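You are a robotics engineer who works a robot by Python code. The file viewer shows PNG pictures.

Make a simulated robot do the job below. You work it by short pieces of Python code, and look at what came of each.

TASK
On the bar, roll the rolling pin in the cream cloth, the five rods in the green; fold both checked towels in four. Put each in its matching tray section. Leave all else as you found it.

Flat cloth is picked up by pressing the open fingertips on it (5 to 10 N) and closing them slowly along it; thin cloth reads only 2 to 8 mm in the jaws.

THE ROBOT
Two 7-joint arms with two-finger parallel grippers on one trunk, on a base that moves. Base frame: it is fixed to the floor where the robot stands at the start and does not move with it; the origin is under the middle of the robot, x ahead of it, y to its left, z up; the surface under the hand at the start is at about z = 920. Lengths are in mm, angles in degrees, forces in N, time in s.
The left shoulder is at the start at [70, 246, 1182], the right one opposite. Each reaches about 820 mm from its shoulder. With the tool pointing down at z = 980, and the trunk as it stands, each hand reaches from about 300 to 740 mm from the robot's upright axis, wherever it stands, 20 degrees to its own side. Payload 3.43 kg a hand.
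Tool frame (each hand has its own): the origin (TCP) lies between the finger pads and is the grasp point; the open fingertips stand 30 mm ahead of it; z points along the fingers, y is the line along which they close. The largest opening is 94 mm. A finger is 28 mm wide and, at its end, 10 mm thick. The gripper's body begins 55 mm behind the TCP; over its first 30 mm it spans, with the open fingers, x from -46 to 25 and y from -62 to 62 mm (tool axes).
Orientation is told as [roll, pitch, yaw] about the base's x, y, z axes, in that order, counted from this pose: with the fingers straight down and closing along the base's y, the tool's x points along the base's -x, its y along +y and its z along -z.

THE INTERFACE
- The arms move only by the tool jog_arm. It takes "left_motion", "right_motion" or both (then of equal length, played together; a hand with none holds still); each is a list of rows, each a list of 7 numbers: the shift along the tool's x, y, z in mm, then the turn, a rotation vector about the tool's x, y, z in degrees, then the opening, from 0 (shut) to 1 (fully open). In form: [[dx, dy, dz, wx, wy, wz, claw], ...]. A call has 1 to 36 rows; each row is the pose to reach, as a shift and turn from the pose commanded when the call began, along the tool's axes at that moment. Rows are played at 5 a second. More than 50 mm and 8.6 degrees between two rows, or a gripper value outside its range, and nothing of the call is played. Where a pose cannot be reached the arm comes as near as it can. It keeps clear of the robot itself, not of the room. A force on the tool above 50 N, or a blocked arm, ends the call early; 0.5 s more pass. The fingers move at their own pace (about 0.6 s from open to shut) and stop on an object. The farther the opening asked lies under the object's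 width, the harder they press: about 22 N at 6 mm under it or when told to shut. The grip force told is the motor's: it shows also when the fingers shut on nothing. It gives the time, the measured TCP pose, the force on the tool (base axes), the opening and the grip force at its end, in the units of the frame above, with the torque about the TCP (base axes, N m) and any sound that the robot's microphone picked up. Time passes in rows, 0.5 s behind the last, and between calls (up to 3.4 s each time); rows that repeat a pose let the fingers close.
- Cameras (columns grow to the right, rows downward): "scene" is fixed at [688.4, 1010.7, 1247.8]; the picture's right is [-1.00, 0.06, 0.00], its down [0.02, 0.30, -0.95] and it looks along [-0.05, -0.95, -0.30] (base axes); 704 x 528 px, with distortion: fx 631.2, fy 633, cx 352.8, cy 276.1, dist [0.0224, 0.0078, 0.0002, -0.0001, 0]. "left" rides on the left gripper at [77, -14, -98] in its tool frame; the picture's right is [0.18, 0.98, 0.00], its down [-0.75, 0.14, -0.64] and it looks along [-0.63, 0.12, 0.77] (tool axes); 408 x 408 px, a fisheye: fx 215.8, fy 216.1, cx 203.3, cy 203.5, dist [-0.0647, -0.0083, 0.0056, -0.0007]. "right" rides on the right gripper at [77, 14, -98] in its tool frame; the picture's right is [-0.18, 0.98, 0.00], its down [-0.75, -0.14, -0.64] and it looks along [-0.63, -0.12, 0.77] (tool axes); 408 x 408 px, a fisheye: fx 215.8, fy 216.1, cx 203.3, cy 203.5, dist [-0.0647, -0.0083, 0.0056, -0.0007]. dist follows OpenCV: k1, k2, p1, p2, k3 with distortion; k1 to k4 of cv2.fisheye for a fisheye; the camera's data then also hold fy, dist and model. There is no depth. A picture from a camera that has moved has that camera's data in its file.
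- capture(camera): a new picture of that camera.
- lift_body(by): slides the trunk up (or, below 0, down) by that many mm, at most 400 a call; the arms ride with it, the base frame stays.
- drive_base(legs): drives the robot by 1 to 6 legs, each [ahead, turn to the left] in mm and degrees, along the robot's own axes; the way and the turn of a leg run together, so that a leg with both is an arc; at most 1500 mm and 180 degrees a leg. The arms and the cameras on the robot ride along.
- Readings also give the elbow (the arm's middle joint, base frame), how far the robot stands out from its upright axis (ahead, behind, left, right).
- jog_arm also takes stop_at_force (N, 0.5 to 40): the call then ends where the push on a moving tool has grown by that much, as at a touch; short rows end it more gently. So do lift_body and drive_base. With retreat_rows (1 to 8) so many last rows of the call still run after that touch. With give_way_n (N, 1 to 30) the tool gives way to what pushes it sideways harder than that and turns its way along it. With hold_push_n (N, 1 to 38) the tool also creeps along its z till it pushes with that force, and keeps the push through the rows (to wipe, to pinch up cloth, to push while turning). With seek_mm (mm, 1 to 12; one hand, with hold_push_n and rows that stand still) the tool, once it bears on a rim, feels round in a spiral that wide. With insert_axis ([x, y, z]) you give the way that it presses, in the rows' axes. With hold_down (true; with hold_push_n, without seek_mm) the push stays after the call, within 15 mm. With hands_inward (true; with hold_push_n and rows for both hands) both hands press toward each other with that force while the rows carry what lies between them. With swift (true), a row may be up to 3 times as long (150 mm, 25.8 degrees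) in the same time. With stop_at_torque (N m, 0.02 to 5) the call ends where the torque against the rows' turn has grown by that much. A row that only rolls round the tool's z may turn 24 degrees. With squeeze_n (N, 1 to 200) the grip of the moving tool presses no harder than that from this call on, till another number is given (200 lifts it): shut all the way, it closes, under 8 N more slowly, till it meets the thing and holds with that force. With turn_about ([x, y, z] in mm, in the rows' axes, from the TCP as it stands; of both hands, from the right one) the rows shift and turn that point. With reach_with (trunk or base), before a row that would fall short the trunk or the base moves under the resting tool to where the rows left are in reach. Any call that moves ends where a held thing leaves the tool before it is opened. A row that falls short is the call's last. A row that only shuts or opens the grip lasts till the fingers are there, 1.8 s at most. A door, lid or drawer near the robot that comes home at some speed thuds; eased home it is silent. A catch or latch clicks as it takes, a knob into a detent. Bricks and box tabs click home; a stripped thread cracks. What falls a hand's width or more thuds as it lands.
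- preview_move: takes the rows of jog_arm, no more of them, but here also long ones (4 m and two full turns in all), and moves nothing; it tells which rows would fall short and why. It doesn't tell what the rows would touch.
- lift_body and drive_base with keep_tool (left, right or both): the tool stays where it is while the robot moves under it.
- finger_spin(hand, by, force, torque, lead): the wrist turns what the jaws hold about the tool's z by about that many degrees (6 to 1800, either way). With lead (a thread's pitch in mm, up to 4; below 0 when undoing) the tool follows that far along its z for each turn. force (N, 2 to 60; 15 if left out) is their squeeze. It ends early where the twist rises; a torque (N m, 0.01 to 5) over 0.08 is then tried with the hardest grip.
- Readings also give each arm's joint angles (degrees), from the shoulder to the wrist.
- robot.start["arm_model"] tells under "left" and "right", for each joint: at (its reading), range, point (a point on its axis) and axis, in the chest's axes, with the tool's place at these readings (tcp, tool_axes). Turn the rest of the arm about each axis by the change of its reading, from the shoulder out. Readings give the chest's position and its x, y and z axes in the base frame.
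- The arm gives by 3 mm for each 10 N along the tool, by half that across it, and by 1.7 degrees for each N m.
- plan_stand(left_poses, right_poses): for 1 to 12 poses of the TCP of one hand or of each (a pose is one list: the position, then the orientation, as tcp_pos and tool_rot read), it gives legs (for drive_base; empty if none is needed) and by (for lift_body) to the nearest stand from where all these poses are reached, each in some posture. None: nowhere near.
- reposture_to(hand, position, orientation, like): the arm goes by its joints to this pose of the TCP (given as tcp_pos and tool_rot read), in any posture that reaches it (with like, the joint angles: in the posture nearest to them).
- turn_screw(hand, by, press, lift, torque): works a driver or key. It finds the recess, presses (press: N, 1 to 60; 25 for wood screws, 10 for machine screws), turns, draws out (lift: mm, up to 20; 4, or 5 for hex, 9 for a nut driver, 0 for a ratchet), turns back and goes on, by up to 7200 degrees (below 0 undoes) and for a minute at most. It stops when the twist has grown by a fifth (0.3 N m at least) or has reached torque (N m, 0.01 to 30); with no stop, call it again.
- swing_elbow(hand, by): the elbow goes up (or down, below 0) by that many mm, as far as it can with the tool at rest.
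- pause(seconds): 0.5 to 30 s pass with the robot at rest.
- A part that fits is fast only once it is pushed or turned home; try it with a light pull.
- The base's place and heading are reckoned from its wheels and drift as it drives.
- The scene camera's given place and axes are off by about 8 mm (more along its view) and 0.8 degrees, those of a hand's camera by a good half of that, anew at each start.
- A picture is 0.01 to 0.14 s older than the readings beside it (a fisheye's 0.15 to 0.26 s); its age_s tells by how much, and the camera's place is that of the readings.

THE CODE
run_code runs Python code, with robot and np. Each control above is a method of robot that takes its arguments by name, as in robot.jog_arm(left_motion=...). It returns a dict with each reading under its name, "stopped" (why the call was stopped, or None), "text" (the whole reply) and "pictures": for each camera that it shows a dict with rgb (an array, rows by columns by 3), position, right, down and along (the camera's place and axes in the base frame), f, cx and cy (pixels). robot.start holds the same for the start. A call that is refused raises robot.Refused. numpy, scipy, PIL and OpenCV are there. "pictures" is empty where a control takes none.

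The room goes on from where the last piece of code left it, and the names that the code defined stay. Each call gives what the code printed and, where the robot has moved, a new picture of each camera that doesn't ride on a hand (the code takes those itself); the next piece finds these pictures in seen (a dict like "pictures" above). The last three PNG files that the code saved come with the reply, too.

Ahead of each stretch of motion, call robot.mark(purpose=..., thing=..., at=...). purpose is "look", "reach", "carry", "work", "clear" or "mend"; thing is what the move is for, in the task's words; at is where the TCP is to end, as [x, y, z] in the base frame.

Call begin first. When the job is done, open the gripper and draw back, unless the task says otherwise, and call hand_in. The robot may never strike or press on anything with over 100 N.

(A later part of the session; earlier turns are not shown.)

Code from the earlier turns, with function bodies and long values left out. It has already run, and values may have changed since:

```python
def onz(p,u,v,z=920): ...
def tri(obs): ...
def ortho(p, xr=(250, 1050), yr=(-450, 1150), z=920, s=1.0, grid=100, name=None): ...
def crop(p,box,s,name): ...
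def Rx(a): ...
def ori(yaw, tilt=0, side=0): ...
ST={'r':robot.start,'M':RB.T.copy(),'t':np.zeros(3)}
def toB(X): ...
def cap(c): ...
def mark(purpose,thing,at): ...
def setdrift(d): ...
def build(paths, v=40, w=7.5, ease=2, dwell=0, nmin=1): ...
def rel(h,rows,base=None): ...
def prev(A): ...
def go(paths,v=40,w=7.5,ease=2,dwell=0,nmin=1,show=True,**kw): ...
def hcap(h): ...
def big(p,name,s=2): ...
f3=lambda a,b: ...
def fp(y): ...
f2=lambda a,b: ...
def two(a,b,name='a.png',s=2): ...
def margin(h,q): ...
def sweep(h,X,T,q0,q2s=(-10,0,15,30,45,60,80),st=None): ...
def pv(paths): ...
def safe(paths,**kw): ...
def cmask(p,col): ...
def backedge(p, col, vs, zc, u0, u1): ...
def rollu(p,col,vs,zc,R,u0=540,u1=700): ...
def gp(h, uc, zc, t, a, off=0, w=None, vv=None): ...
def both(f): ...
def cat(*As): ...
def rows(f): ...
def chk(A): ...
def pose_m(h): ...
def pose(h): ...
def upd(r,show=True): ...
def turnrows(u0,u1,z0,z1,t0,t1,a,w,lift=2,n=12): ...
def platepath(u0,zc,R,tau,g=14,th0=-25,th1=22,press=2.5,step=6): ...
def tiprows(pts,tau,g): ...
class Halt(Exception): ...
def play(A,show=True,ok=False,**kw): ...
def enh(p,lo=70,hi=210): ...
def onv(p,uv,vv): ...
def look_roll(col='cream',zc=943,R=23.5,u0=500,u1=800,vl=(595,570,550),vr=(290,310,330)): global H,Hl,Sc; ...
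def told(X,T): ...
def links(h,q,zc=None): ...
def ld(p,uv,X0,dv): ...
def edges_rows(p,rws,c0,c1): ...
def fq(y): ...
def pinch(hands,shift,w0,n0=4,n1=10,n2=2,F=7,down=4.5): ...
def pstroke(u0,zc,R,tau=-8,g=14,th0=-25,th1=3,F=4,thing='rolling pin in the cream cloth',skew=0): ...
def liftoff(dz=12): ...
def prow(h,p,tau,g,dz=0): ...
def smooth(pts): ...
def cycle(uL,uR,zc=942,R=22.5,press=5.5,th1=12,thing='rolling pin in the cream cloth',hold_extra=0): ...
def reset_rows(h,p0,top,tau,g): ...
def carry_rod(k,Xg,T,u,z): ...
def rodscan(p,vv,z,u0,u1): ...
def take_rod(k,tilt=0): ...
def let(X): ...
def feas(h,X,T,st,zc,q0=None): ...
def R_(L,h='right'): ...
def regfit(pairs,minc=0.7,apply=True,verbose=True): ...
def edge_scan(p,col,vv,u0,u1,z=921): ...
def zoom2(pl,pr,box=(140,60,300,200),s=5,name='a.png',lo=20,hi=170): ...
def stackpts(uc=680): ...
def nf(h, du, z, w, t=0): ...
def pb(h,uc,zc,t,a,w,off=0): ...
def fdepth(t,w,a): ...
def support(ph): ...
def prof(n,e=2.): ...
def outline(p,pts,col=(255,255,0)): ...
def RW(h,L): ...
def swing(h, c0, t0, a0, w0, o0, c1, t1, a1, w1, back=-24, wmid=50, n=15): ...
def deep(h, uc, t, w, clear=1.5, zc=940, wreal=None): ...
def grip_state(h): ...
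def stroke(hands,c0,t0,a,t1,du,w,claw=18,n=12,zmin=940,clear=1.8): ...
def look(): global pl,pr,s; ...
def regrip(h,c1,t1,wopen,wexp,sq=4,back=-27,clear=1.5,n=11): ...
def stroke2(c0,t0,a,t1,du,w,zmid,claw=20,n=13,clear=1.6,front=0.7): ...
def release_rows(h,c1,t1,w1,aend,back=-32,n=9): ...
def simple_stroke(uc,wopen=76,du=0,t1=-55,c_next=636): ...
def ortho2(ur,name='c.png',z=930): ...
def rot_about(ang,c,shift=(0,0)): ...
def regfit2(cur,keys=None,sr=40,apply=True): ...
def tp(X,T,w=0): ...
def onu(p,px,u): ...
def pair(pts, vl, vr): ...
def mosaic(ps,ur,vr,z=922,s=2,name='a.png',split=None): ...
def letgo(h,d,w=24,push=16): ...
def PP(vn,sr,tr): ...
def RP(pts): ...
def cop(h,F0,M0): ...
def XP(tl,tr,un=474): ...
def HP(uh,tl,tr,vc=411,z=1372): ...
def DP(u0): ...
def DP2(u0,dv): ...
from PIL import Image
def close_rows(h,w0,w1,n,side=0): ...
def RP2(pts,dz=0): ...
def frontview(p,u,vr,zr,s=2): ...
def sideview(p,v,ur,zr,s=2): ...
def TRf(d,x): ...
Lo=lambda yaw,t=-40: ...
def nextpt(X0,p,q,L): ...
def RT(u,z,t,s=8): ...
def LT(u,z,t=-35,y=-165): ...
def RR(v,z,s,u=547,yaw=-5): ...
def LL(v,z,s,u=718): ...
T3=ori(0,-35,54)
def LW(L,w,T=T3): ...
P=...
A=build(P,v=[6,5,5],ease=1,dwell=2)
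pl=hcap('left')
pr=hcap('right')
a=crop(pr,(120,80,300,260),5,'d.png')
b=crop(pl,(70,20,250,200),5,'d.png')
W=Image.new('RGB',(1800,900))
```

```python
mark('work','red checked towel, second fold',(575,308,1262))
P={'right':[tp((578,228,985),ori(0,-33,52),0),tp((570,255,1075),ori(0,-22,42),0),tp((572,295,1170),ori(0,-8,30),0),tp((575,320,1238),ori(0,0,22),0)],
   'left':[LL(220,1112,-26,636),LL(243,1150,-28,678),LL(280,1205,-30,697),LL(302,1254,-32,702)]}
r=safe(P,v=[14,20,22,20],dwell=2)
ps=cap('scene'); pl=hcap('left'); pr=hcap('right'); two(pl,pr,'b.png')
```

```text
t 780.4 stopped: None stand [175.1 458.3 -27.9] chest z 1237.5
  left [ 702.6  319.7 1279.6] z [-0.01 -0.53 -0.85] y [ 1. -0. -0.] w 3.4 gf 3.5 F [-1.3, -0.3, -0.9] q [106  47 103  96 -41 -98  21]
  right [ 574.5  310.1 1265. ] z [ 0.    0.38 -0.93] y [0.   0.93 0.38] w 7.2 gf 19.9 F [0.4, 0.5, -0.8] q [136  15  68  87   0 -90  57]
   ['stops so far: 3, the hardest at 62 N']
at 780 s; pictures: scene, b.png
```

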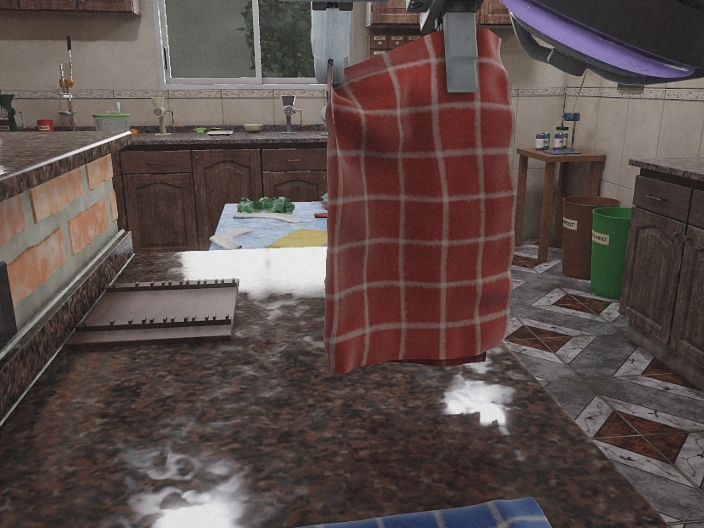

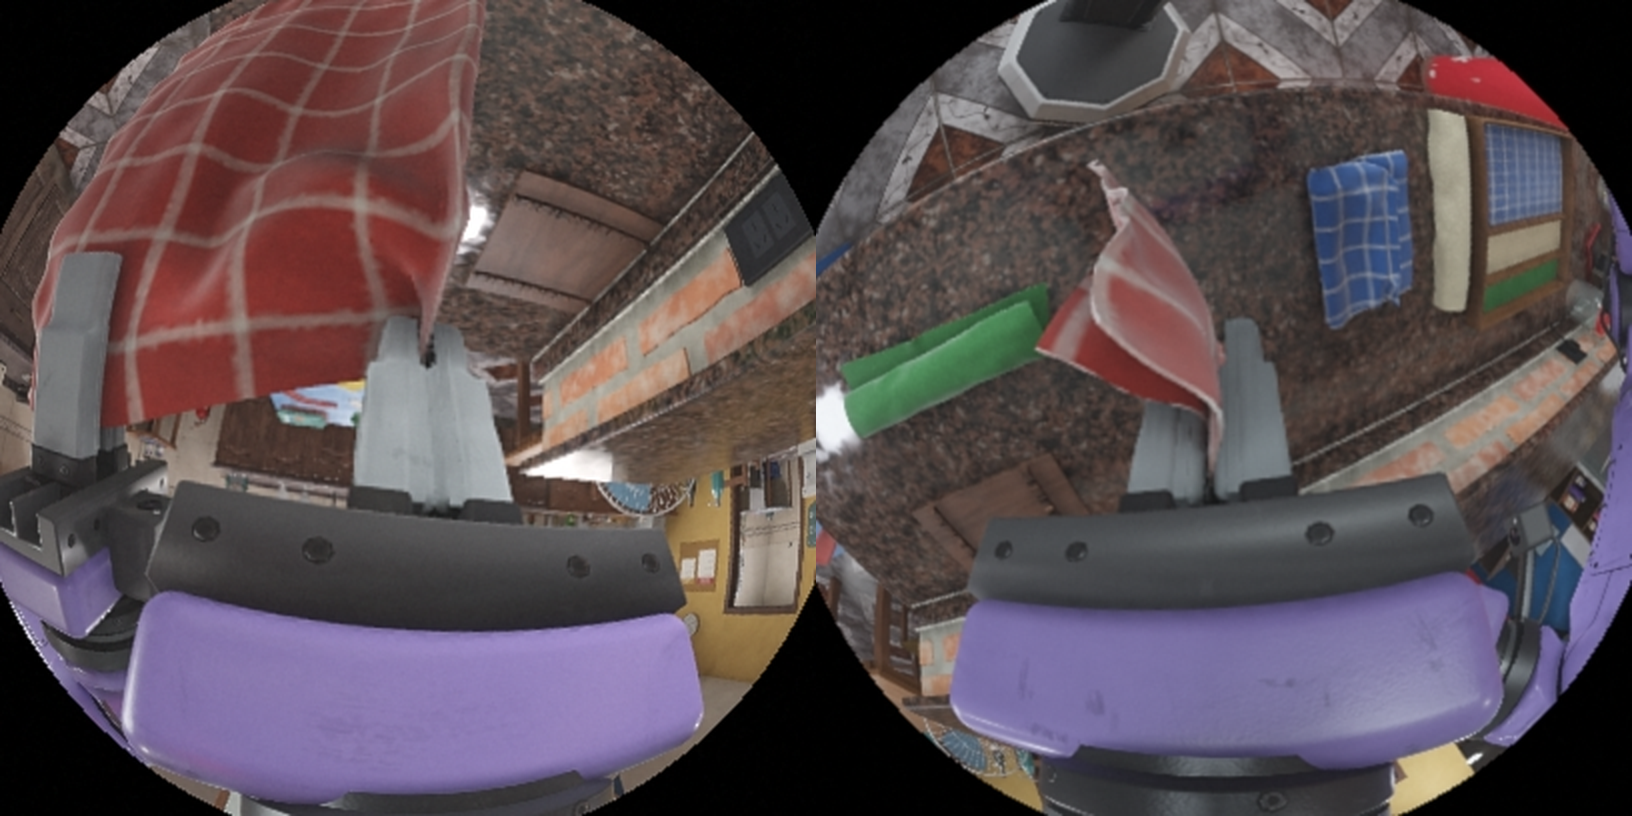

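```python
crop(ps,(310,20,530,390),4,'c.png')
for q in [(335,373),(370,365),(400,360),(445,360),(485,361),(500,343),(327,300),(512,280)]: print(q,[np.round(onv(ps,q,v)) for v in(315,335)])
print(np.round(onz(pr,139,82,965)),np.round(onz(pr,139,82,950)))
```

```text
(335, 373) [array([700., 315., 937.]), array([702., 335., 947.])]
(370, 365) [array([661., 315., 945.]), array([664., 335., 954.])]
(400, 360) [array([626., 315., 949.]), array([631., 335., 958.])]
(445, 360) [array([574., 315., 946.]), array([580., 335., 955.])]
(485, 361) [array([527., 315., 941.]), array([534., 335., 951.])]
(500, 343) [array([510., 315., 963.]), array([518., 335., 972.])]
(327, 300) [array([ 708.,  315., 1024.]), array([ 710.,  335., 1031.])]
(512, 280) [array([ 502.,  315., 1038.]), array([ 510.,  335., 1044.])]
[510. 320. 965.] [511. 322. 950.]
at 780 s; pictures: c.png
```

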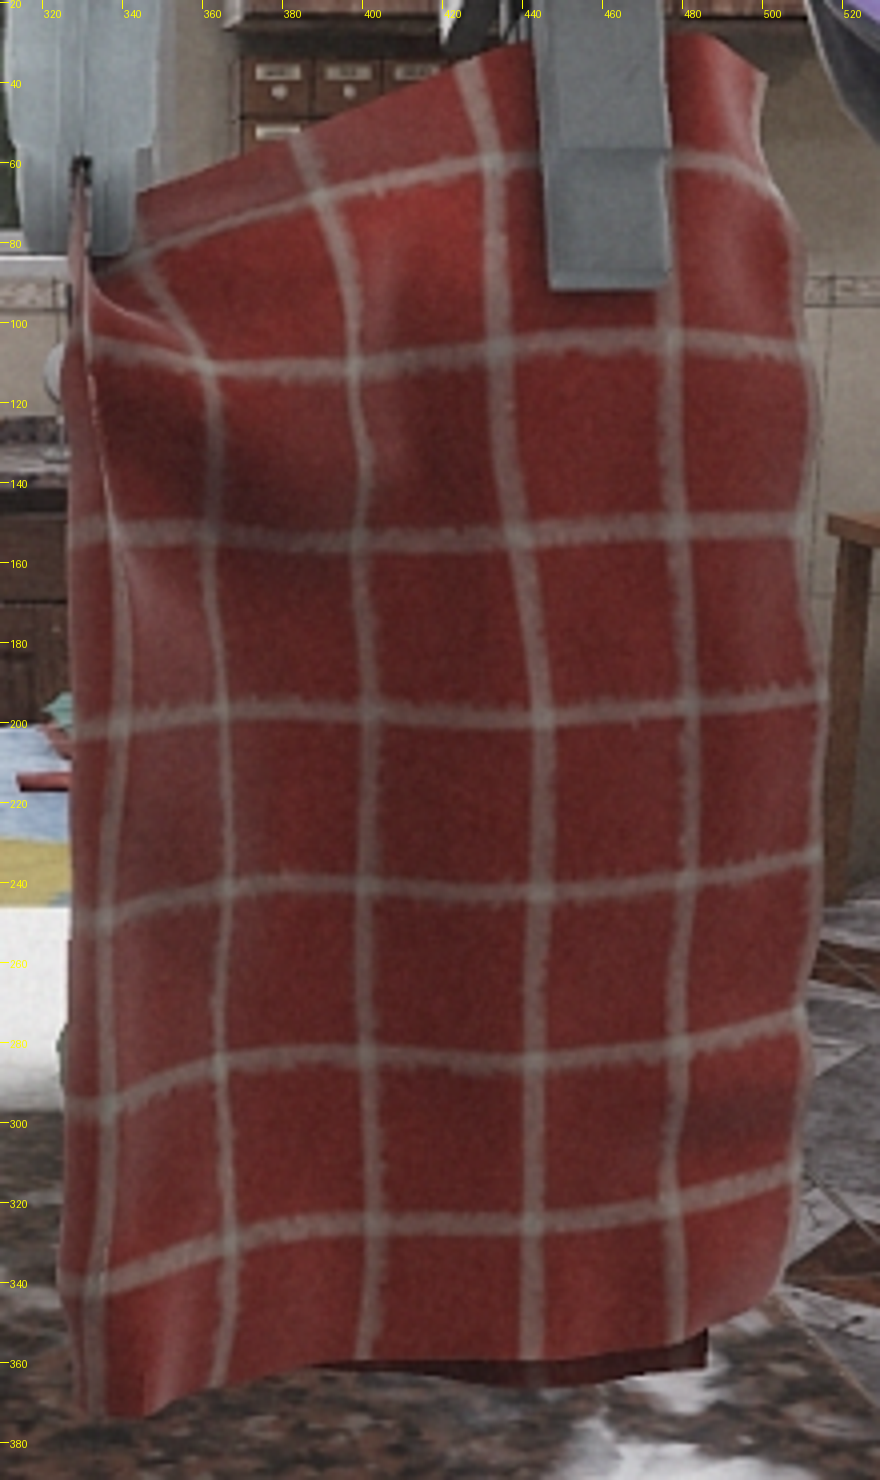

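```python
def LF(u,v,z,phi,beta): return tp((u,v,z),Rx(-phi)@ori(-90,90-beta),0)
print(pv({'left':[LF(703,320,1258,48,35),LF(703,520,1095,35,40),LF(703,385,940,8,45)],'right':[tp((575,335,1238),ori(0,0,22),0),tp((575,535,1080),ori(0,0,28),0),tp((575,420,935),ori(0,0,47),0)]}))
r=safe({'left':[LF(703,318,1258,48,35)],'right':[tp((575,335,1238),ori(0,0,20),0)]},v=12,w=6,dwell=3)
ps=cap('scene'); pl=hcap('left'); pr=hcap('right'); two(pl,pr,'b.png')
```

```text
every row is in reach
t 785.0 stopped: None stand [175.1 458.3 -27.9] chest z 1237.9
  left [ 727.2  330.7 1269.2] z [-0.81 -0.43 -0.39] y [ 0.58 -0.61 -0.54] w 3.2 gf 2.7 F [3.2, -2.9, -0.2] q [  93   31  105   52   25 -139    8]
  right [ 574.4  324.9 1266.8] z [ 0.    0.34 -0.94] y [-0.    0.94  0.34] w 7.2 gf 20.0 F [0.1, 0.4, 0.2] q [138  12  68  86   0 -90  59]
   ['stops so far: 3, the hardest at 62 N']
at 785 s; pictures: scene, b.png
```

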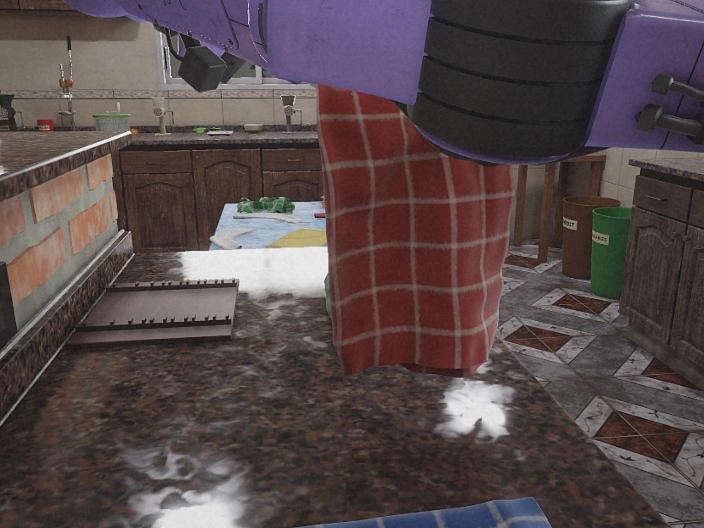

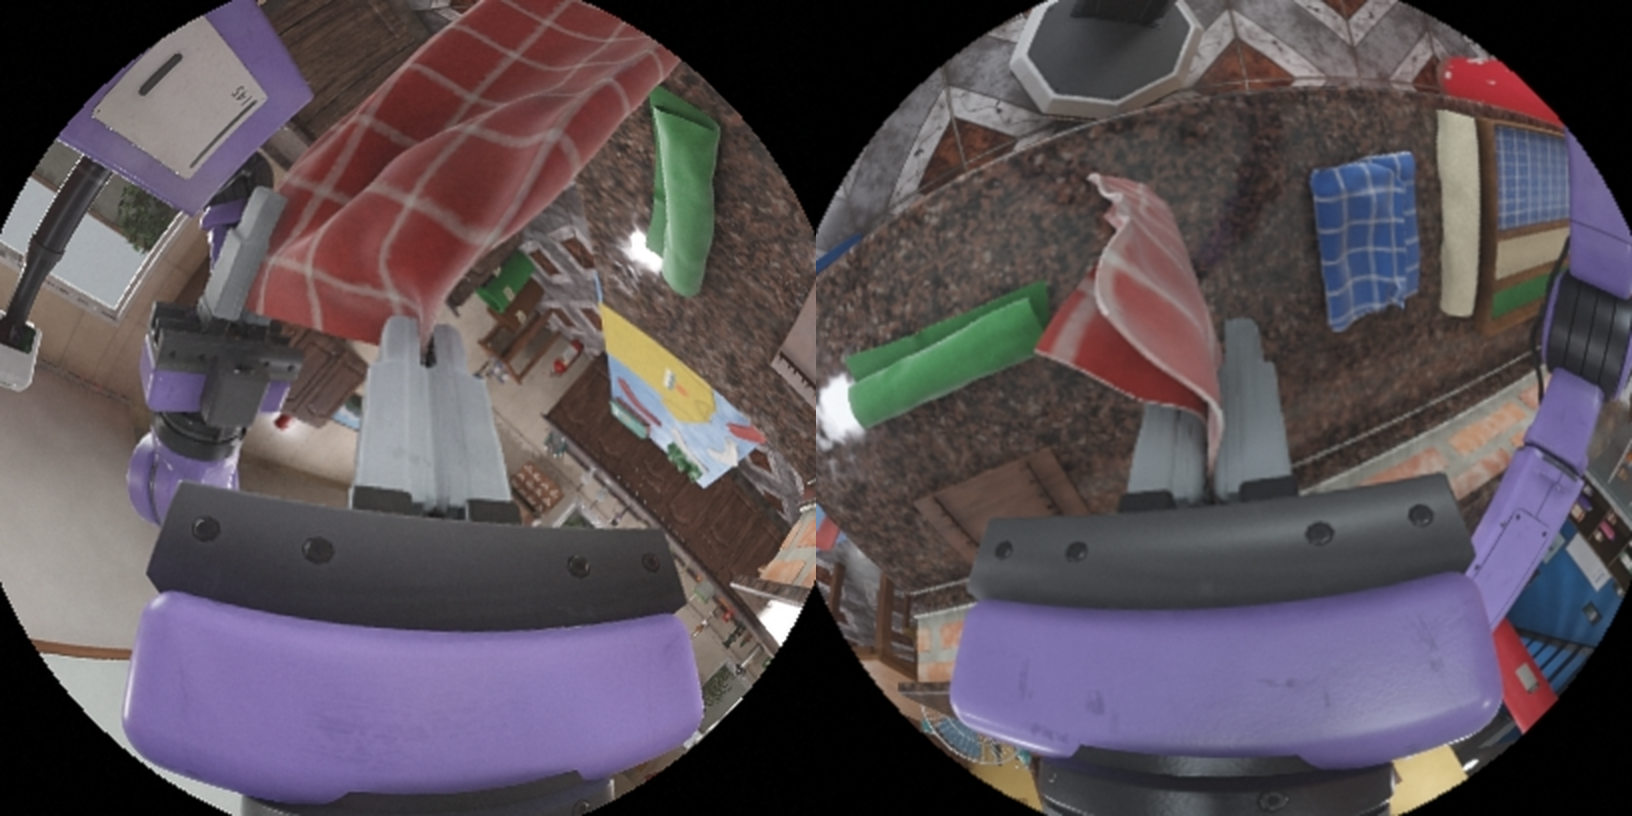

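```python
a=crop(ps,(310,80,530,390),4,'c.png'); b=crop(pl,(220,0,350,130),7,'d.png')
W=Image.new('RGB',(1790,1240)); W.paste(a,(0,0)); W.paste(b,(880,0)); W.save('c.png')
print(toB(ST['r']['left_elbow']))
```

```text
[ 642.5   634.33 1261.  ]
at 785 s; pictures: d.png, c.png
```

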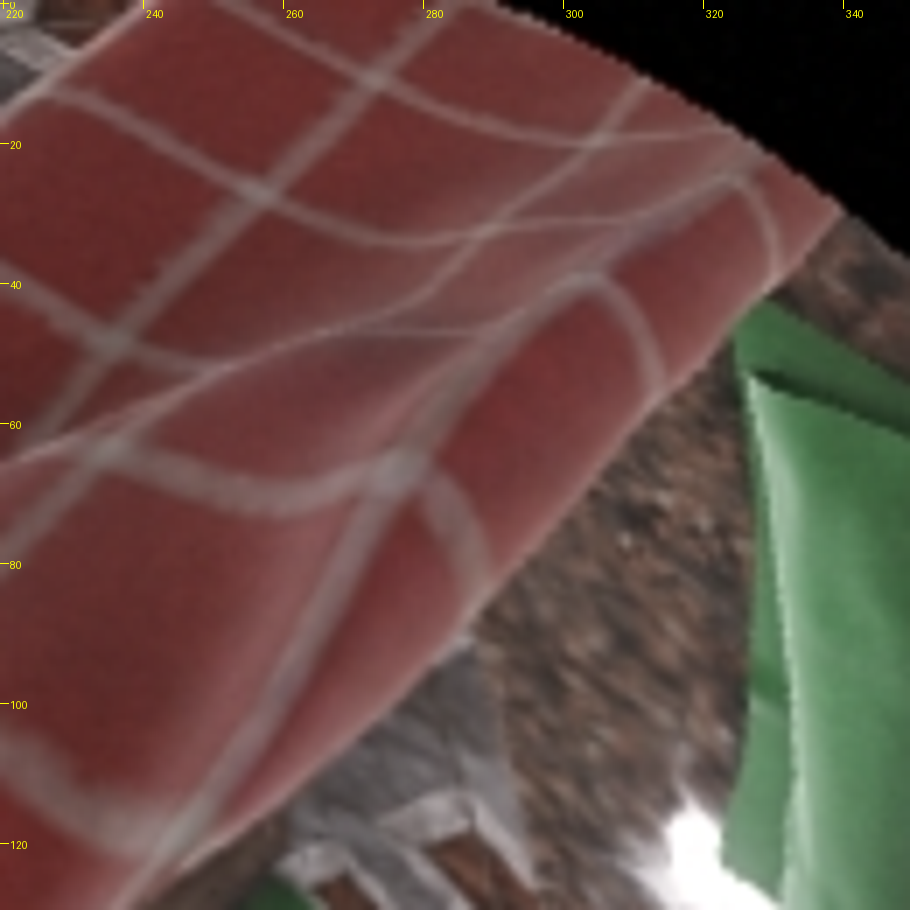

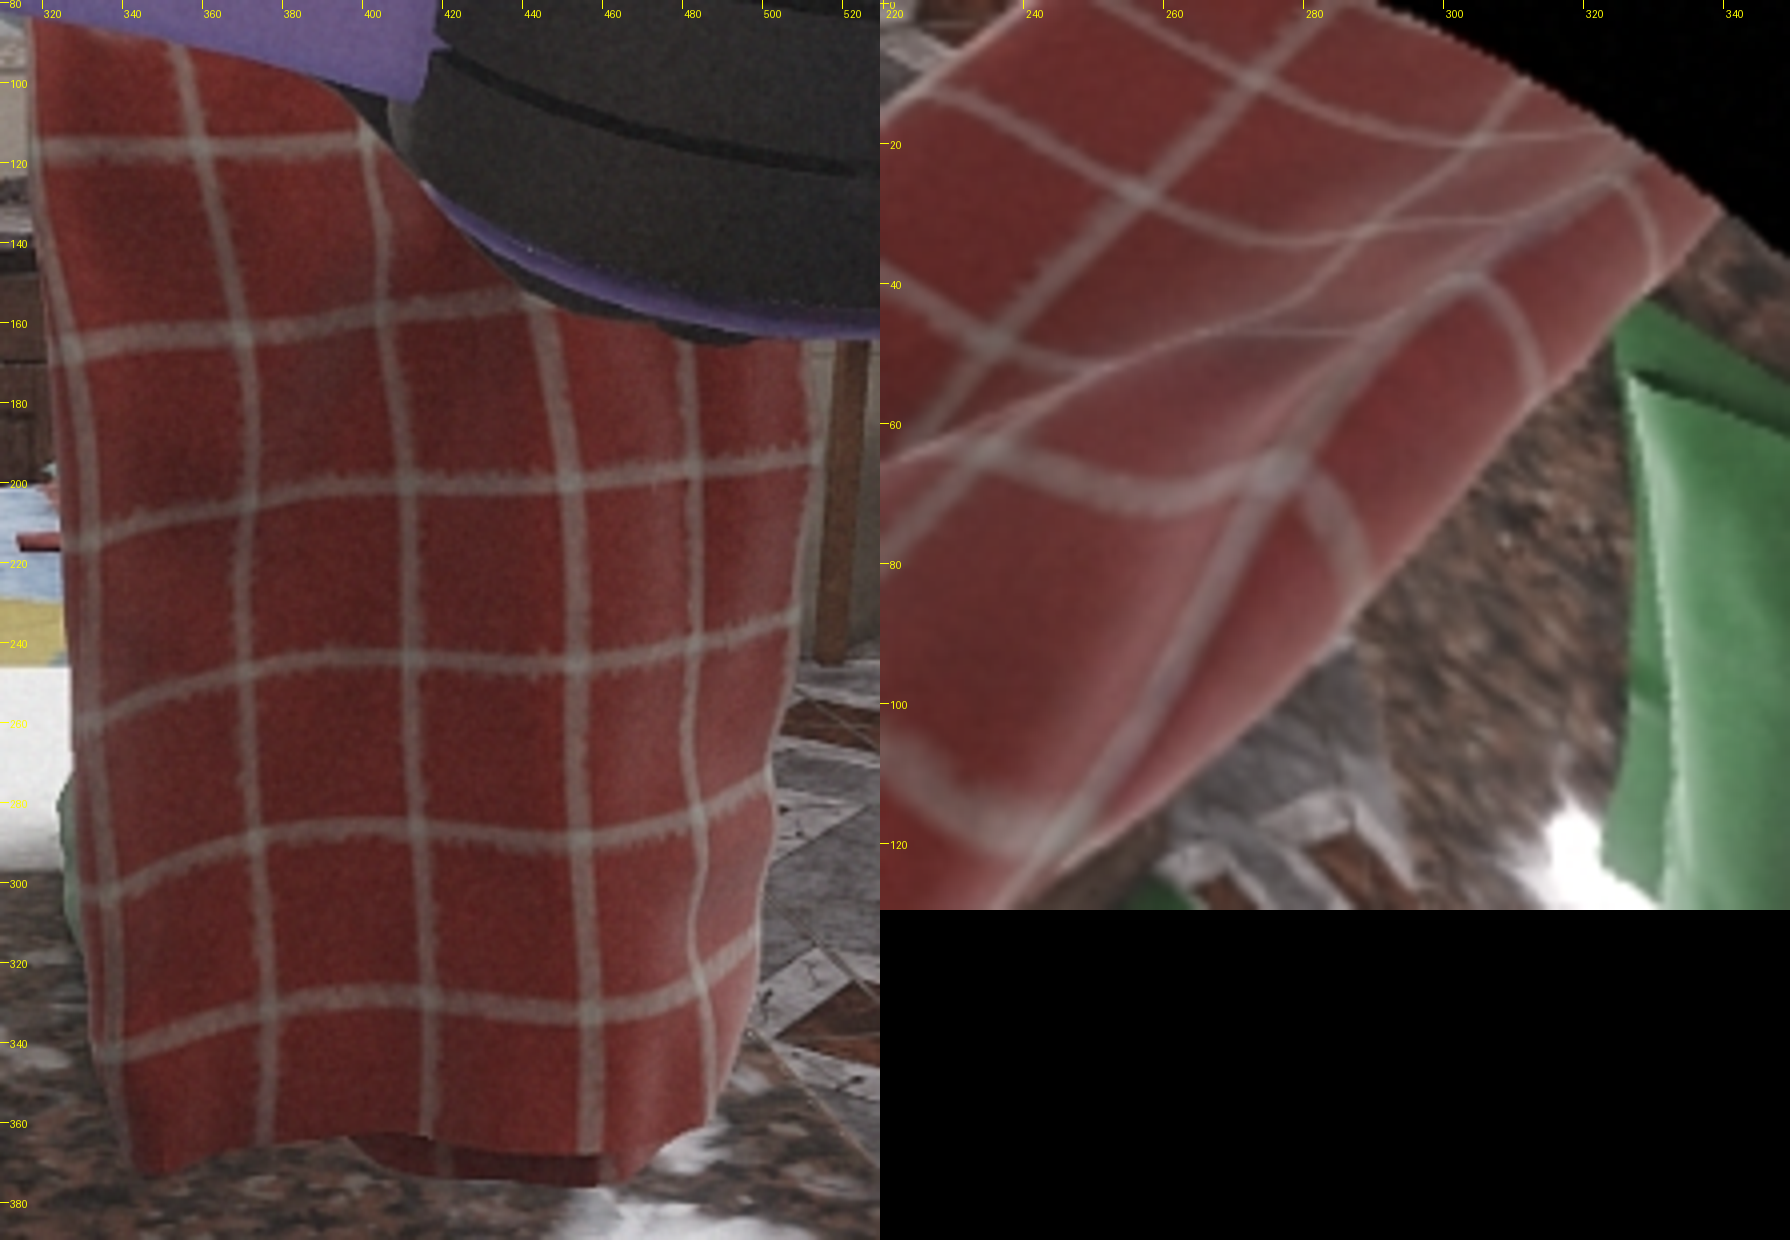

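```python
def S2(pts):
    P={'left':[],'right':[]}
    for v,z,phi in pts:
        c,s_=np.cos(np.radians(phi)),np.sin(np.radians(phi))
        P['right'].append(tp((575,v,z),ori(0,0,min(50,86-phi)),0))
        P['left'].append(LF(704,v-37*c,z+37*s_-2,min(48,phi-10),35+max(0,(50-phi))*0.35))
    return P
mark('work','red checked towel, second fold',(575,470,1190))
P=S2([(345,1222,66),(375,1209,66),(425,1201,66),(475,1166,64)])
print(pv(S2([(475,1166,64),(520,1110,60),(535,1075,55),(515,1040,48),(470,1000,38),(440,965,28),(417,935,18)])))
r=safe(P,v=[10,12,16,18])
ps=cap('scene'); pl=hcap('left'); pr=hcap('right'); two(pl,pr,'b.png'); print(toB(ST['r']['left_elbow']))
```

```text
every row is in reach
t 788.4 stopped: None stand [175.1 458.3 -27.9] chest z 1237.6
  left [ 727.6  471.4 1206.9] z [-0.82 -0.43 -0.38] y [ 0.57 -0.61 -0.55] w 3.2 gf 2.8 F [2.6, -3.4, 0.2] q [  84   56  106   72   31 -145    6]
  right [ 575.1  463.5 1194.1] z [-0.    0.38 -0.93] y [-0.    0.93  0.38] w 7.2 gf 19.9 F [-0.3, -0.1, 0.5] q [133  -6  71  84  -6 -72  62]
   ['stops so far: 3, the hardest at 62 N']
[ 621.03  756.66 1227.  ]
at 788 s; pictures: scene, b.png
```

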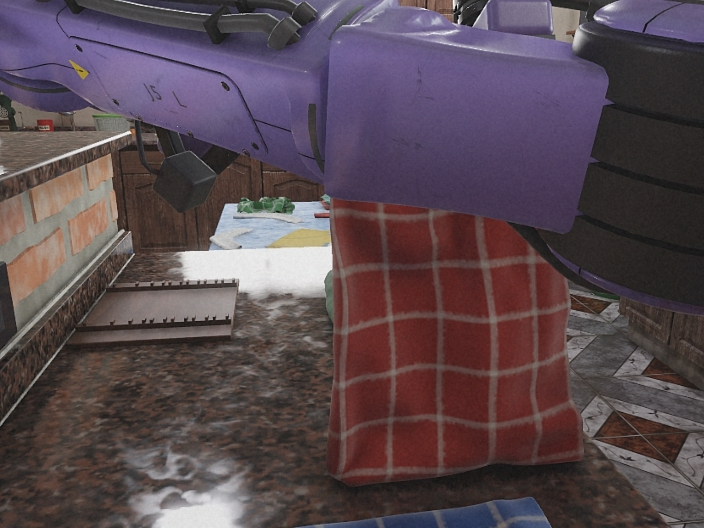

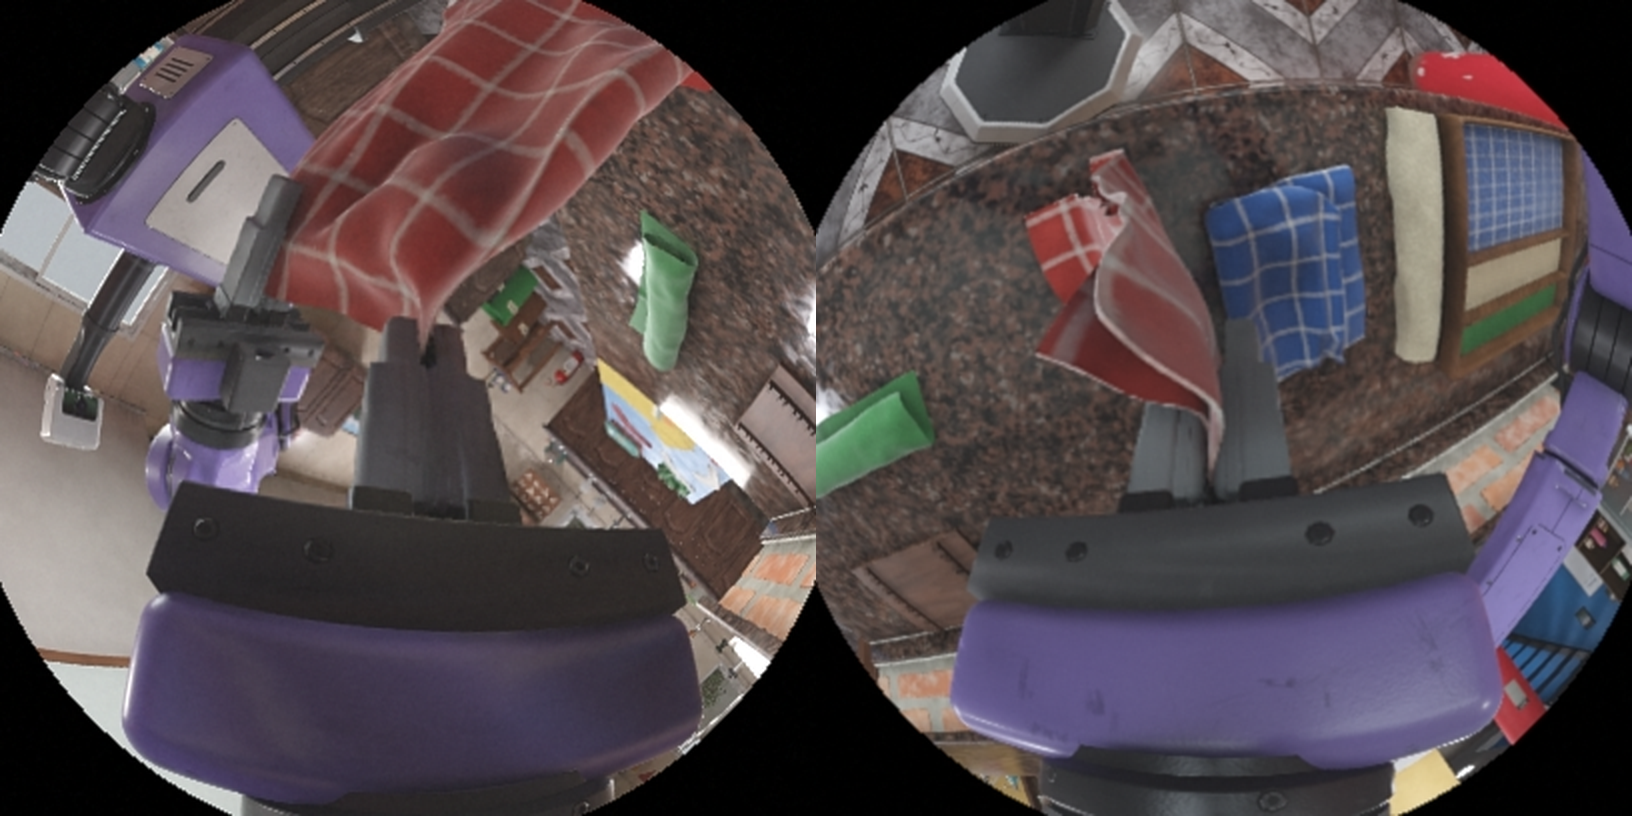

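```python
a=ortho(pr,(450,750),(300,600),z=922,s=3,grid=20); b=crop(ps,(310,380,610,510),3,'c.png')
W=Image.new('RGB',(1800,900)); W.paste(a,(0,0)); W.paste(b,(900,0)); W.paste(crop(pr,(95,65,185,155),5,'d.png'),(900,420)); W.save('a.png')
print(np.round(onz(pl,354,43,922)),np.round(onz(ps,345,484,925)),np.round(onz(ps,582,460,925)))
```

```text
[704. 431. 922.] [711. 501. 925.] [497. 493. 925.]
at 788 s; pictures: c.png, d.png, a.png
```

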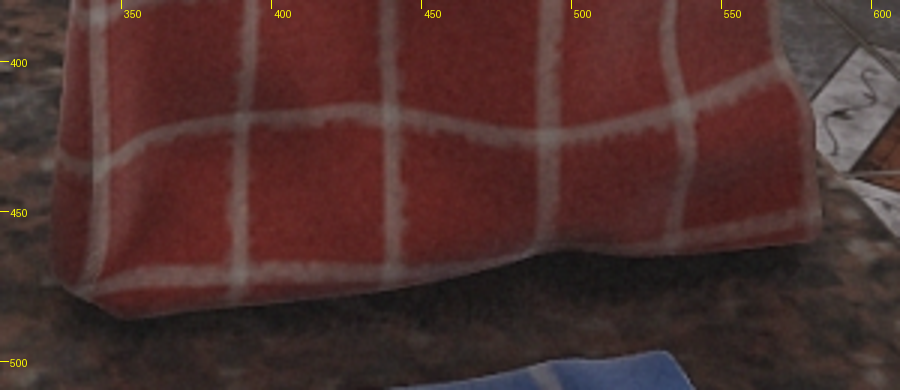

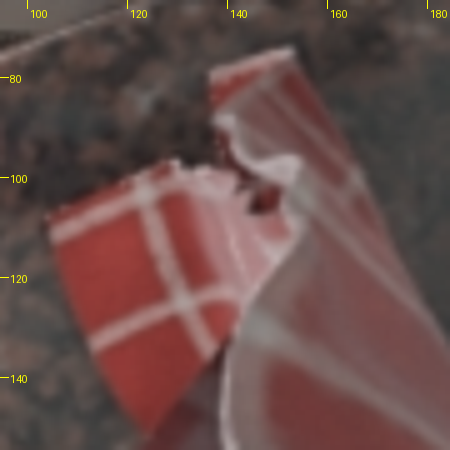

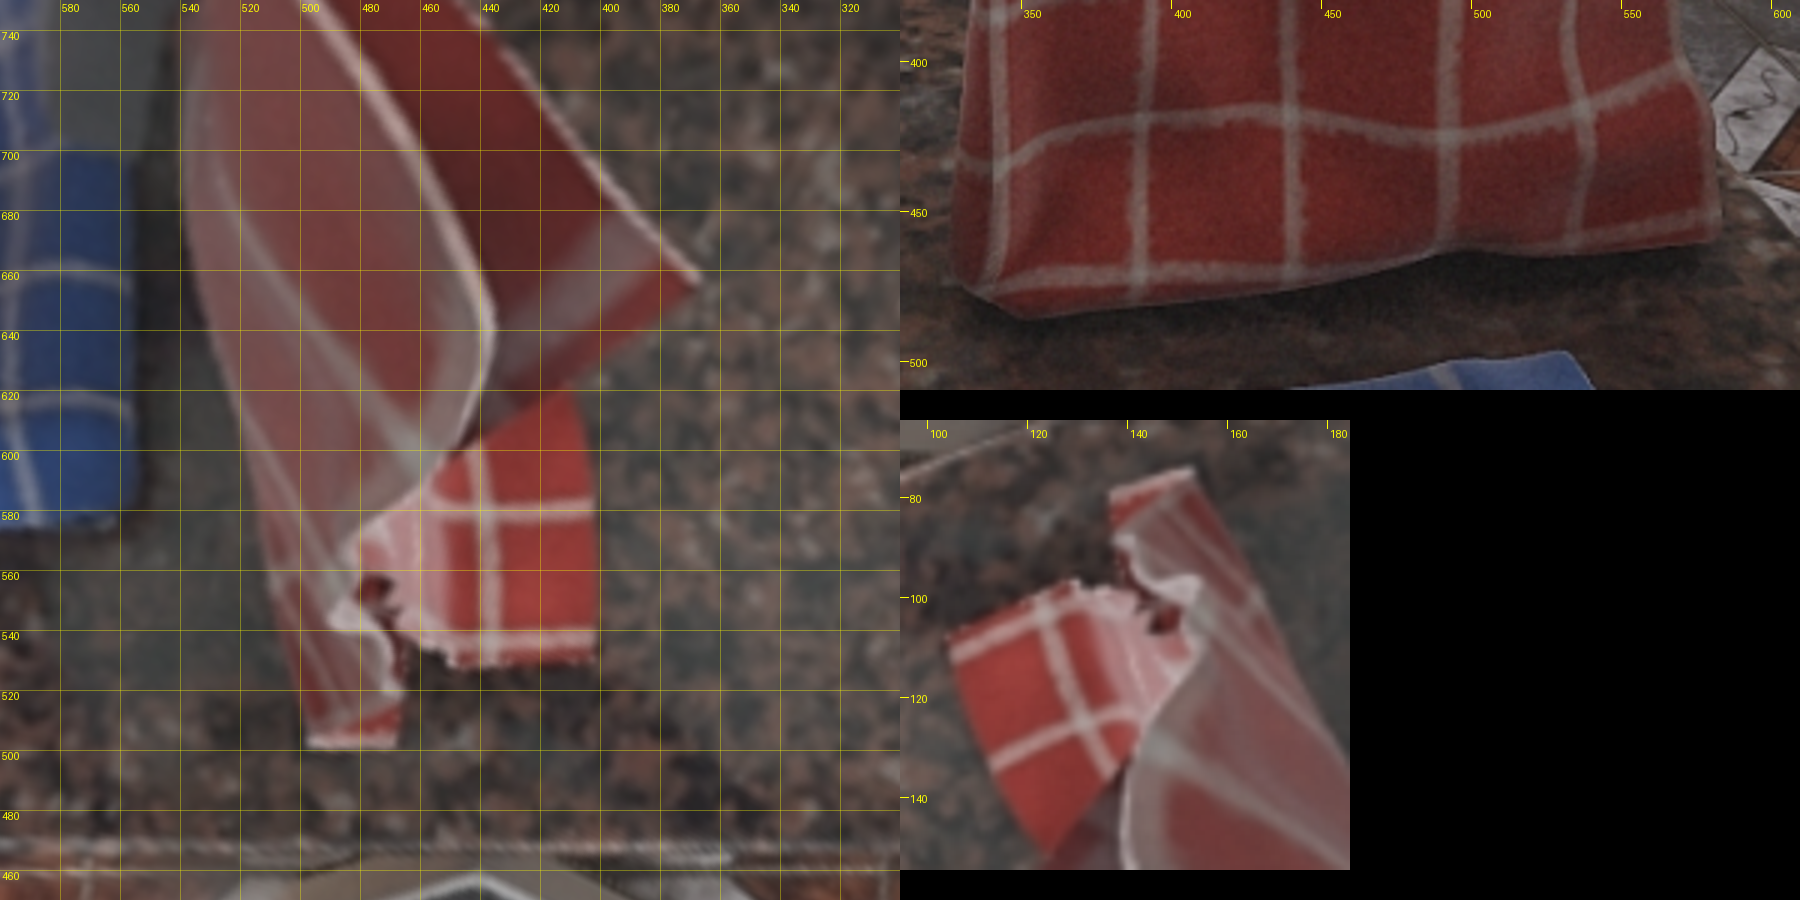

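```python
mark('mend','red checked towel, second fold',(575,440,1195))
P=S2([(420,1225,66),(330,1246,66),(272,1240,66),(262,1226,66),(285,1210,66),(325,1192,66),(375,1176,65),(445,1172,64)])
r=safe(P,v=[20,22,16,8,10,14,16,16])
ps=cap('scene'); pl=hcap('left'); pr=hcap('right'); two(pl,pr,'b.png')
a=ortho(pr,(450,750),(280,580),z=922,s=3,grid=20); a.save('a.png'); print(toB(ST['r']['left_elbow']))
```

```text
t 795.0 stopped: None stand [175.1 458.3 -27.9] chest z 1238.0
  left [ 728.3  440.4 1213.4] z [-0.82 -0.43 -0.38] y [ 0.57 -0.61 -0.54] w 3.2 gf 2.7 F [2.6, -3.2, 0.4] q [  86   51  105   70   28 -141    4]
  right [ 575.1  433.6 1199.6] z [ 0.    0.38 -0.93] y [0.   0.93 0.38] w 7.2 gf 19.6 F [-0.1, 0.6, 0.0] q [132   0  71  87  -9 -73  62]
   ['stops so far: 3, the hardest at 62 N']
[ 629.89  735.15 1231.  ]
at 795 s; pictures: scene, b.png, a.png
```

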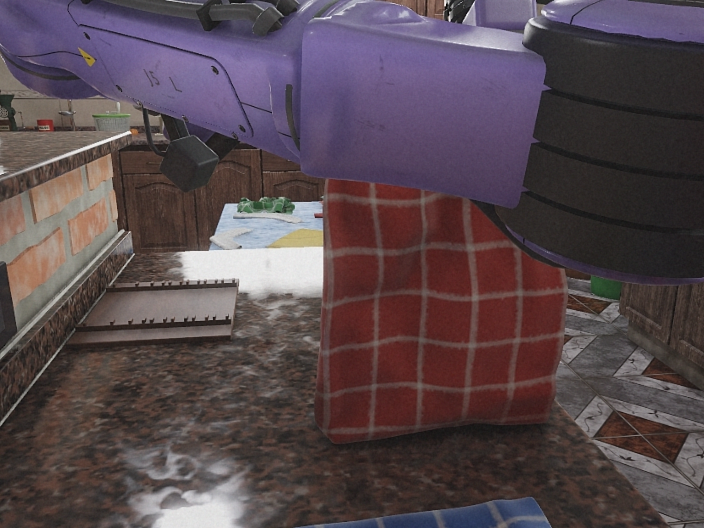

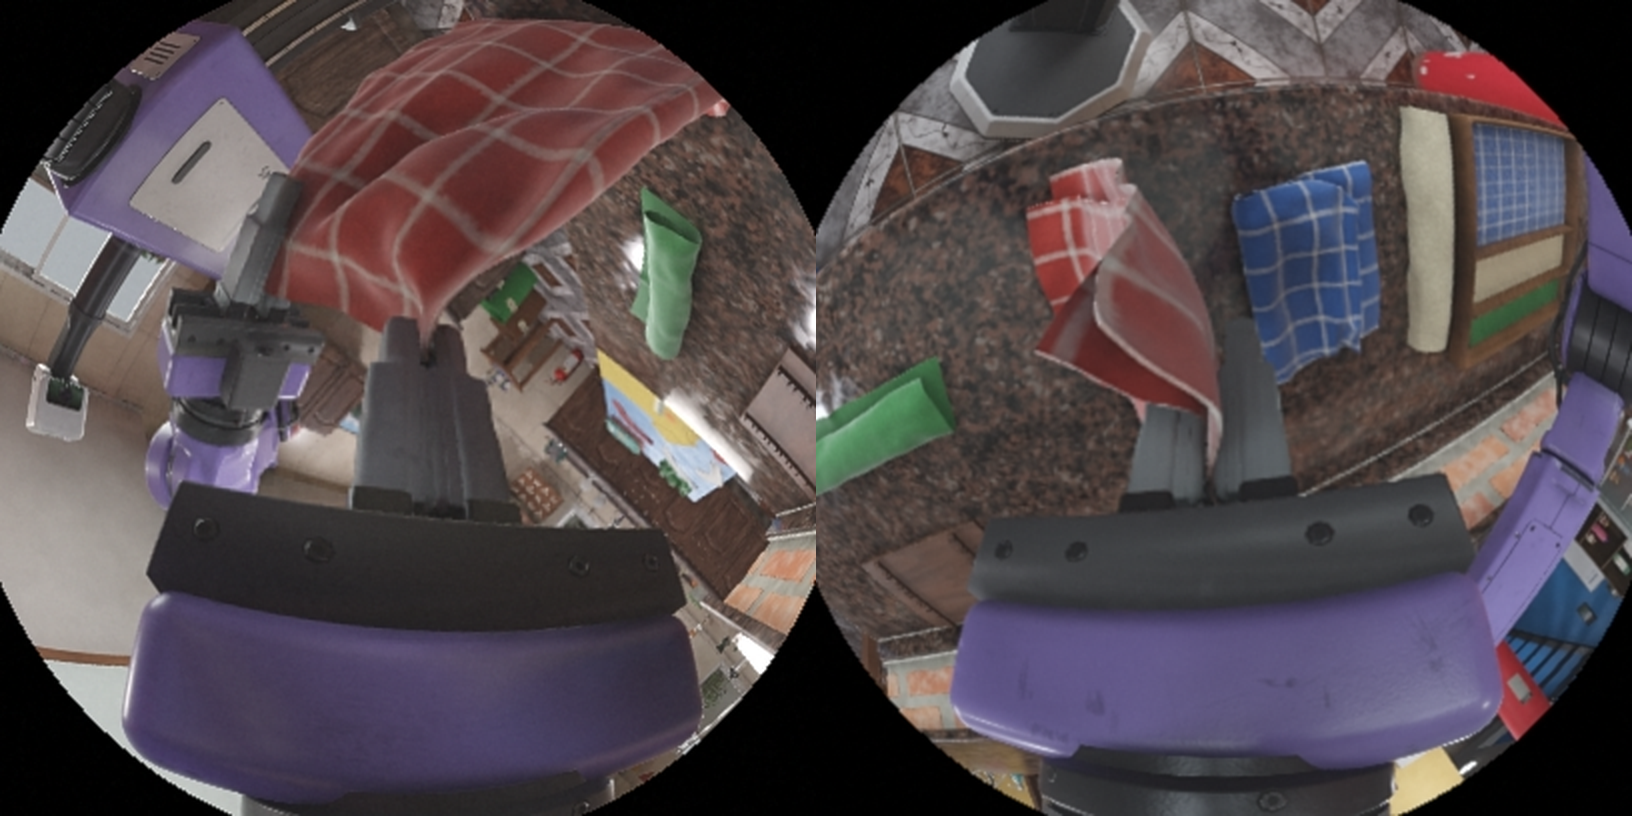

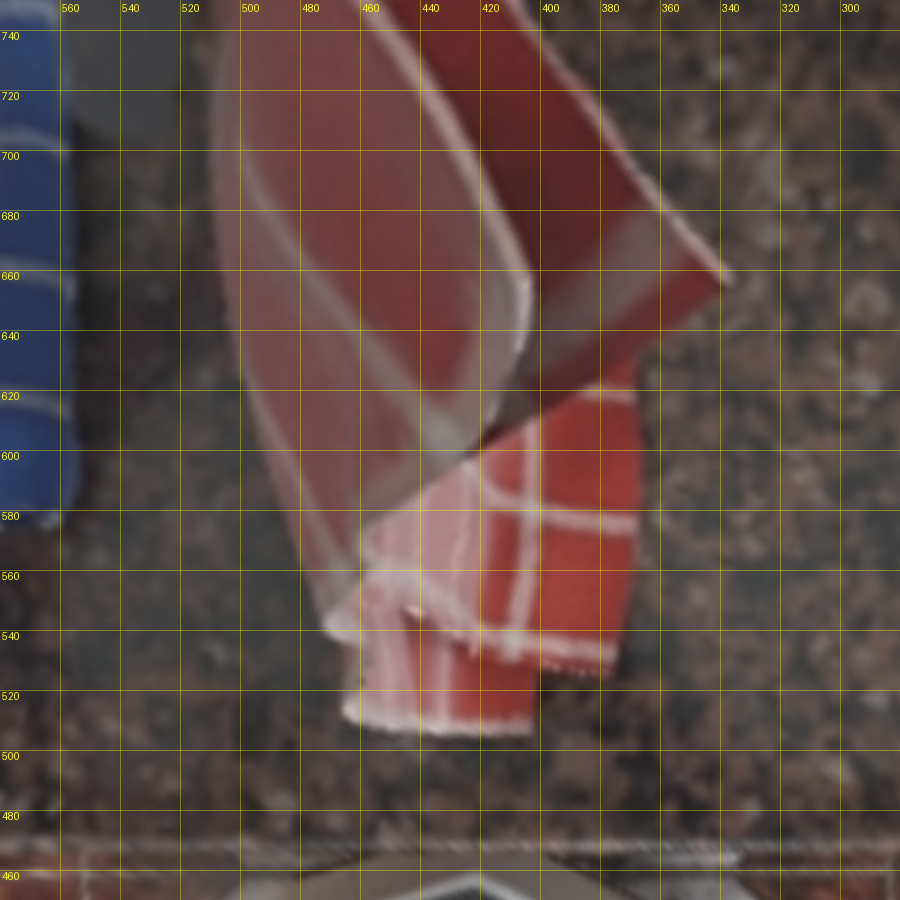

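```python
mark('work','red checked towel, second fold',(575,445,1000))
P=S2([(488,1138,62),(523,1100,59),(538,1068,55),(520,1035,48),(485,1000,38),(462,972,30)])
r=safe(P,v=[16,16,12,14,14,12])
ps=cap('scene'); pl=hcap('left'); pr=hcap('right'); two(pl,pr,'b.png')
a=ortho(pr,(450,750),(300,600),z=922,s=3,grid=20); b=ortho(pl,(500,800),(300,600),z=922,s=3,grid=20)
W=Image.new('RGB',(1800,900)); W.paste(a,(0,0)); W.paste(b,(900,0)); W.save('a.png'); print(toB(ST['r']['left_elbow']))
```

```text
t 800.0 stopped: None stand [175.1 458.3 -27.9] chest z 1237.9
  left [ 726.3  435.2 1006.2] z [-0.74 -0.23 -0.63] y [ 0.67 -0.25 -0.69] w 3.2 gf 2.7 F [2.2, -2.2, -0.3] q [  72   46   99   68   -7 -128   -1]
  right [574.  437.9 991.4] z [ 0.    0.76 -0.65] y [-0.    0.65  0.76] w 7.2 gf 19.4 F [0.1, 1.7, 1.0] q [ 94   9  66  93 -24 -39  28]
   ['stops so far: 3, the hardest at 62 N']
[ 629.66  712.13 1176.  ]
at 800 s; pictures: scene, b.png, a.png
```

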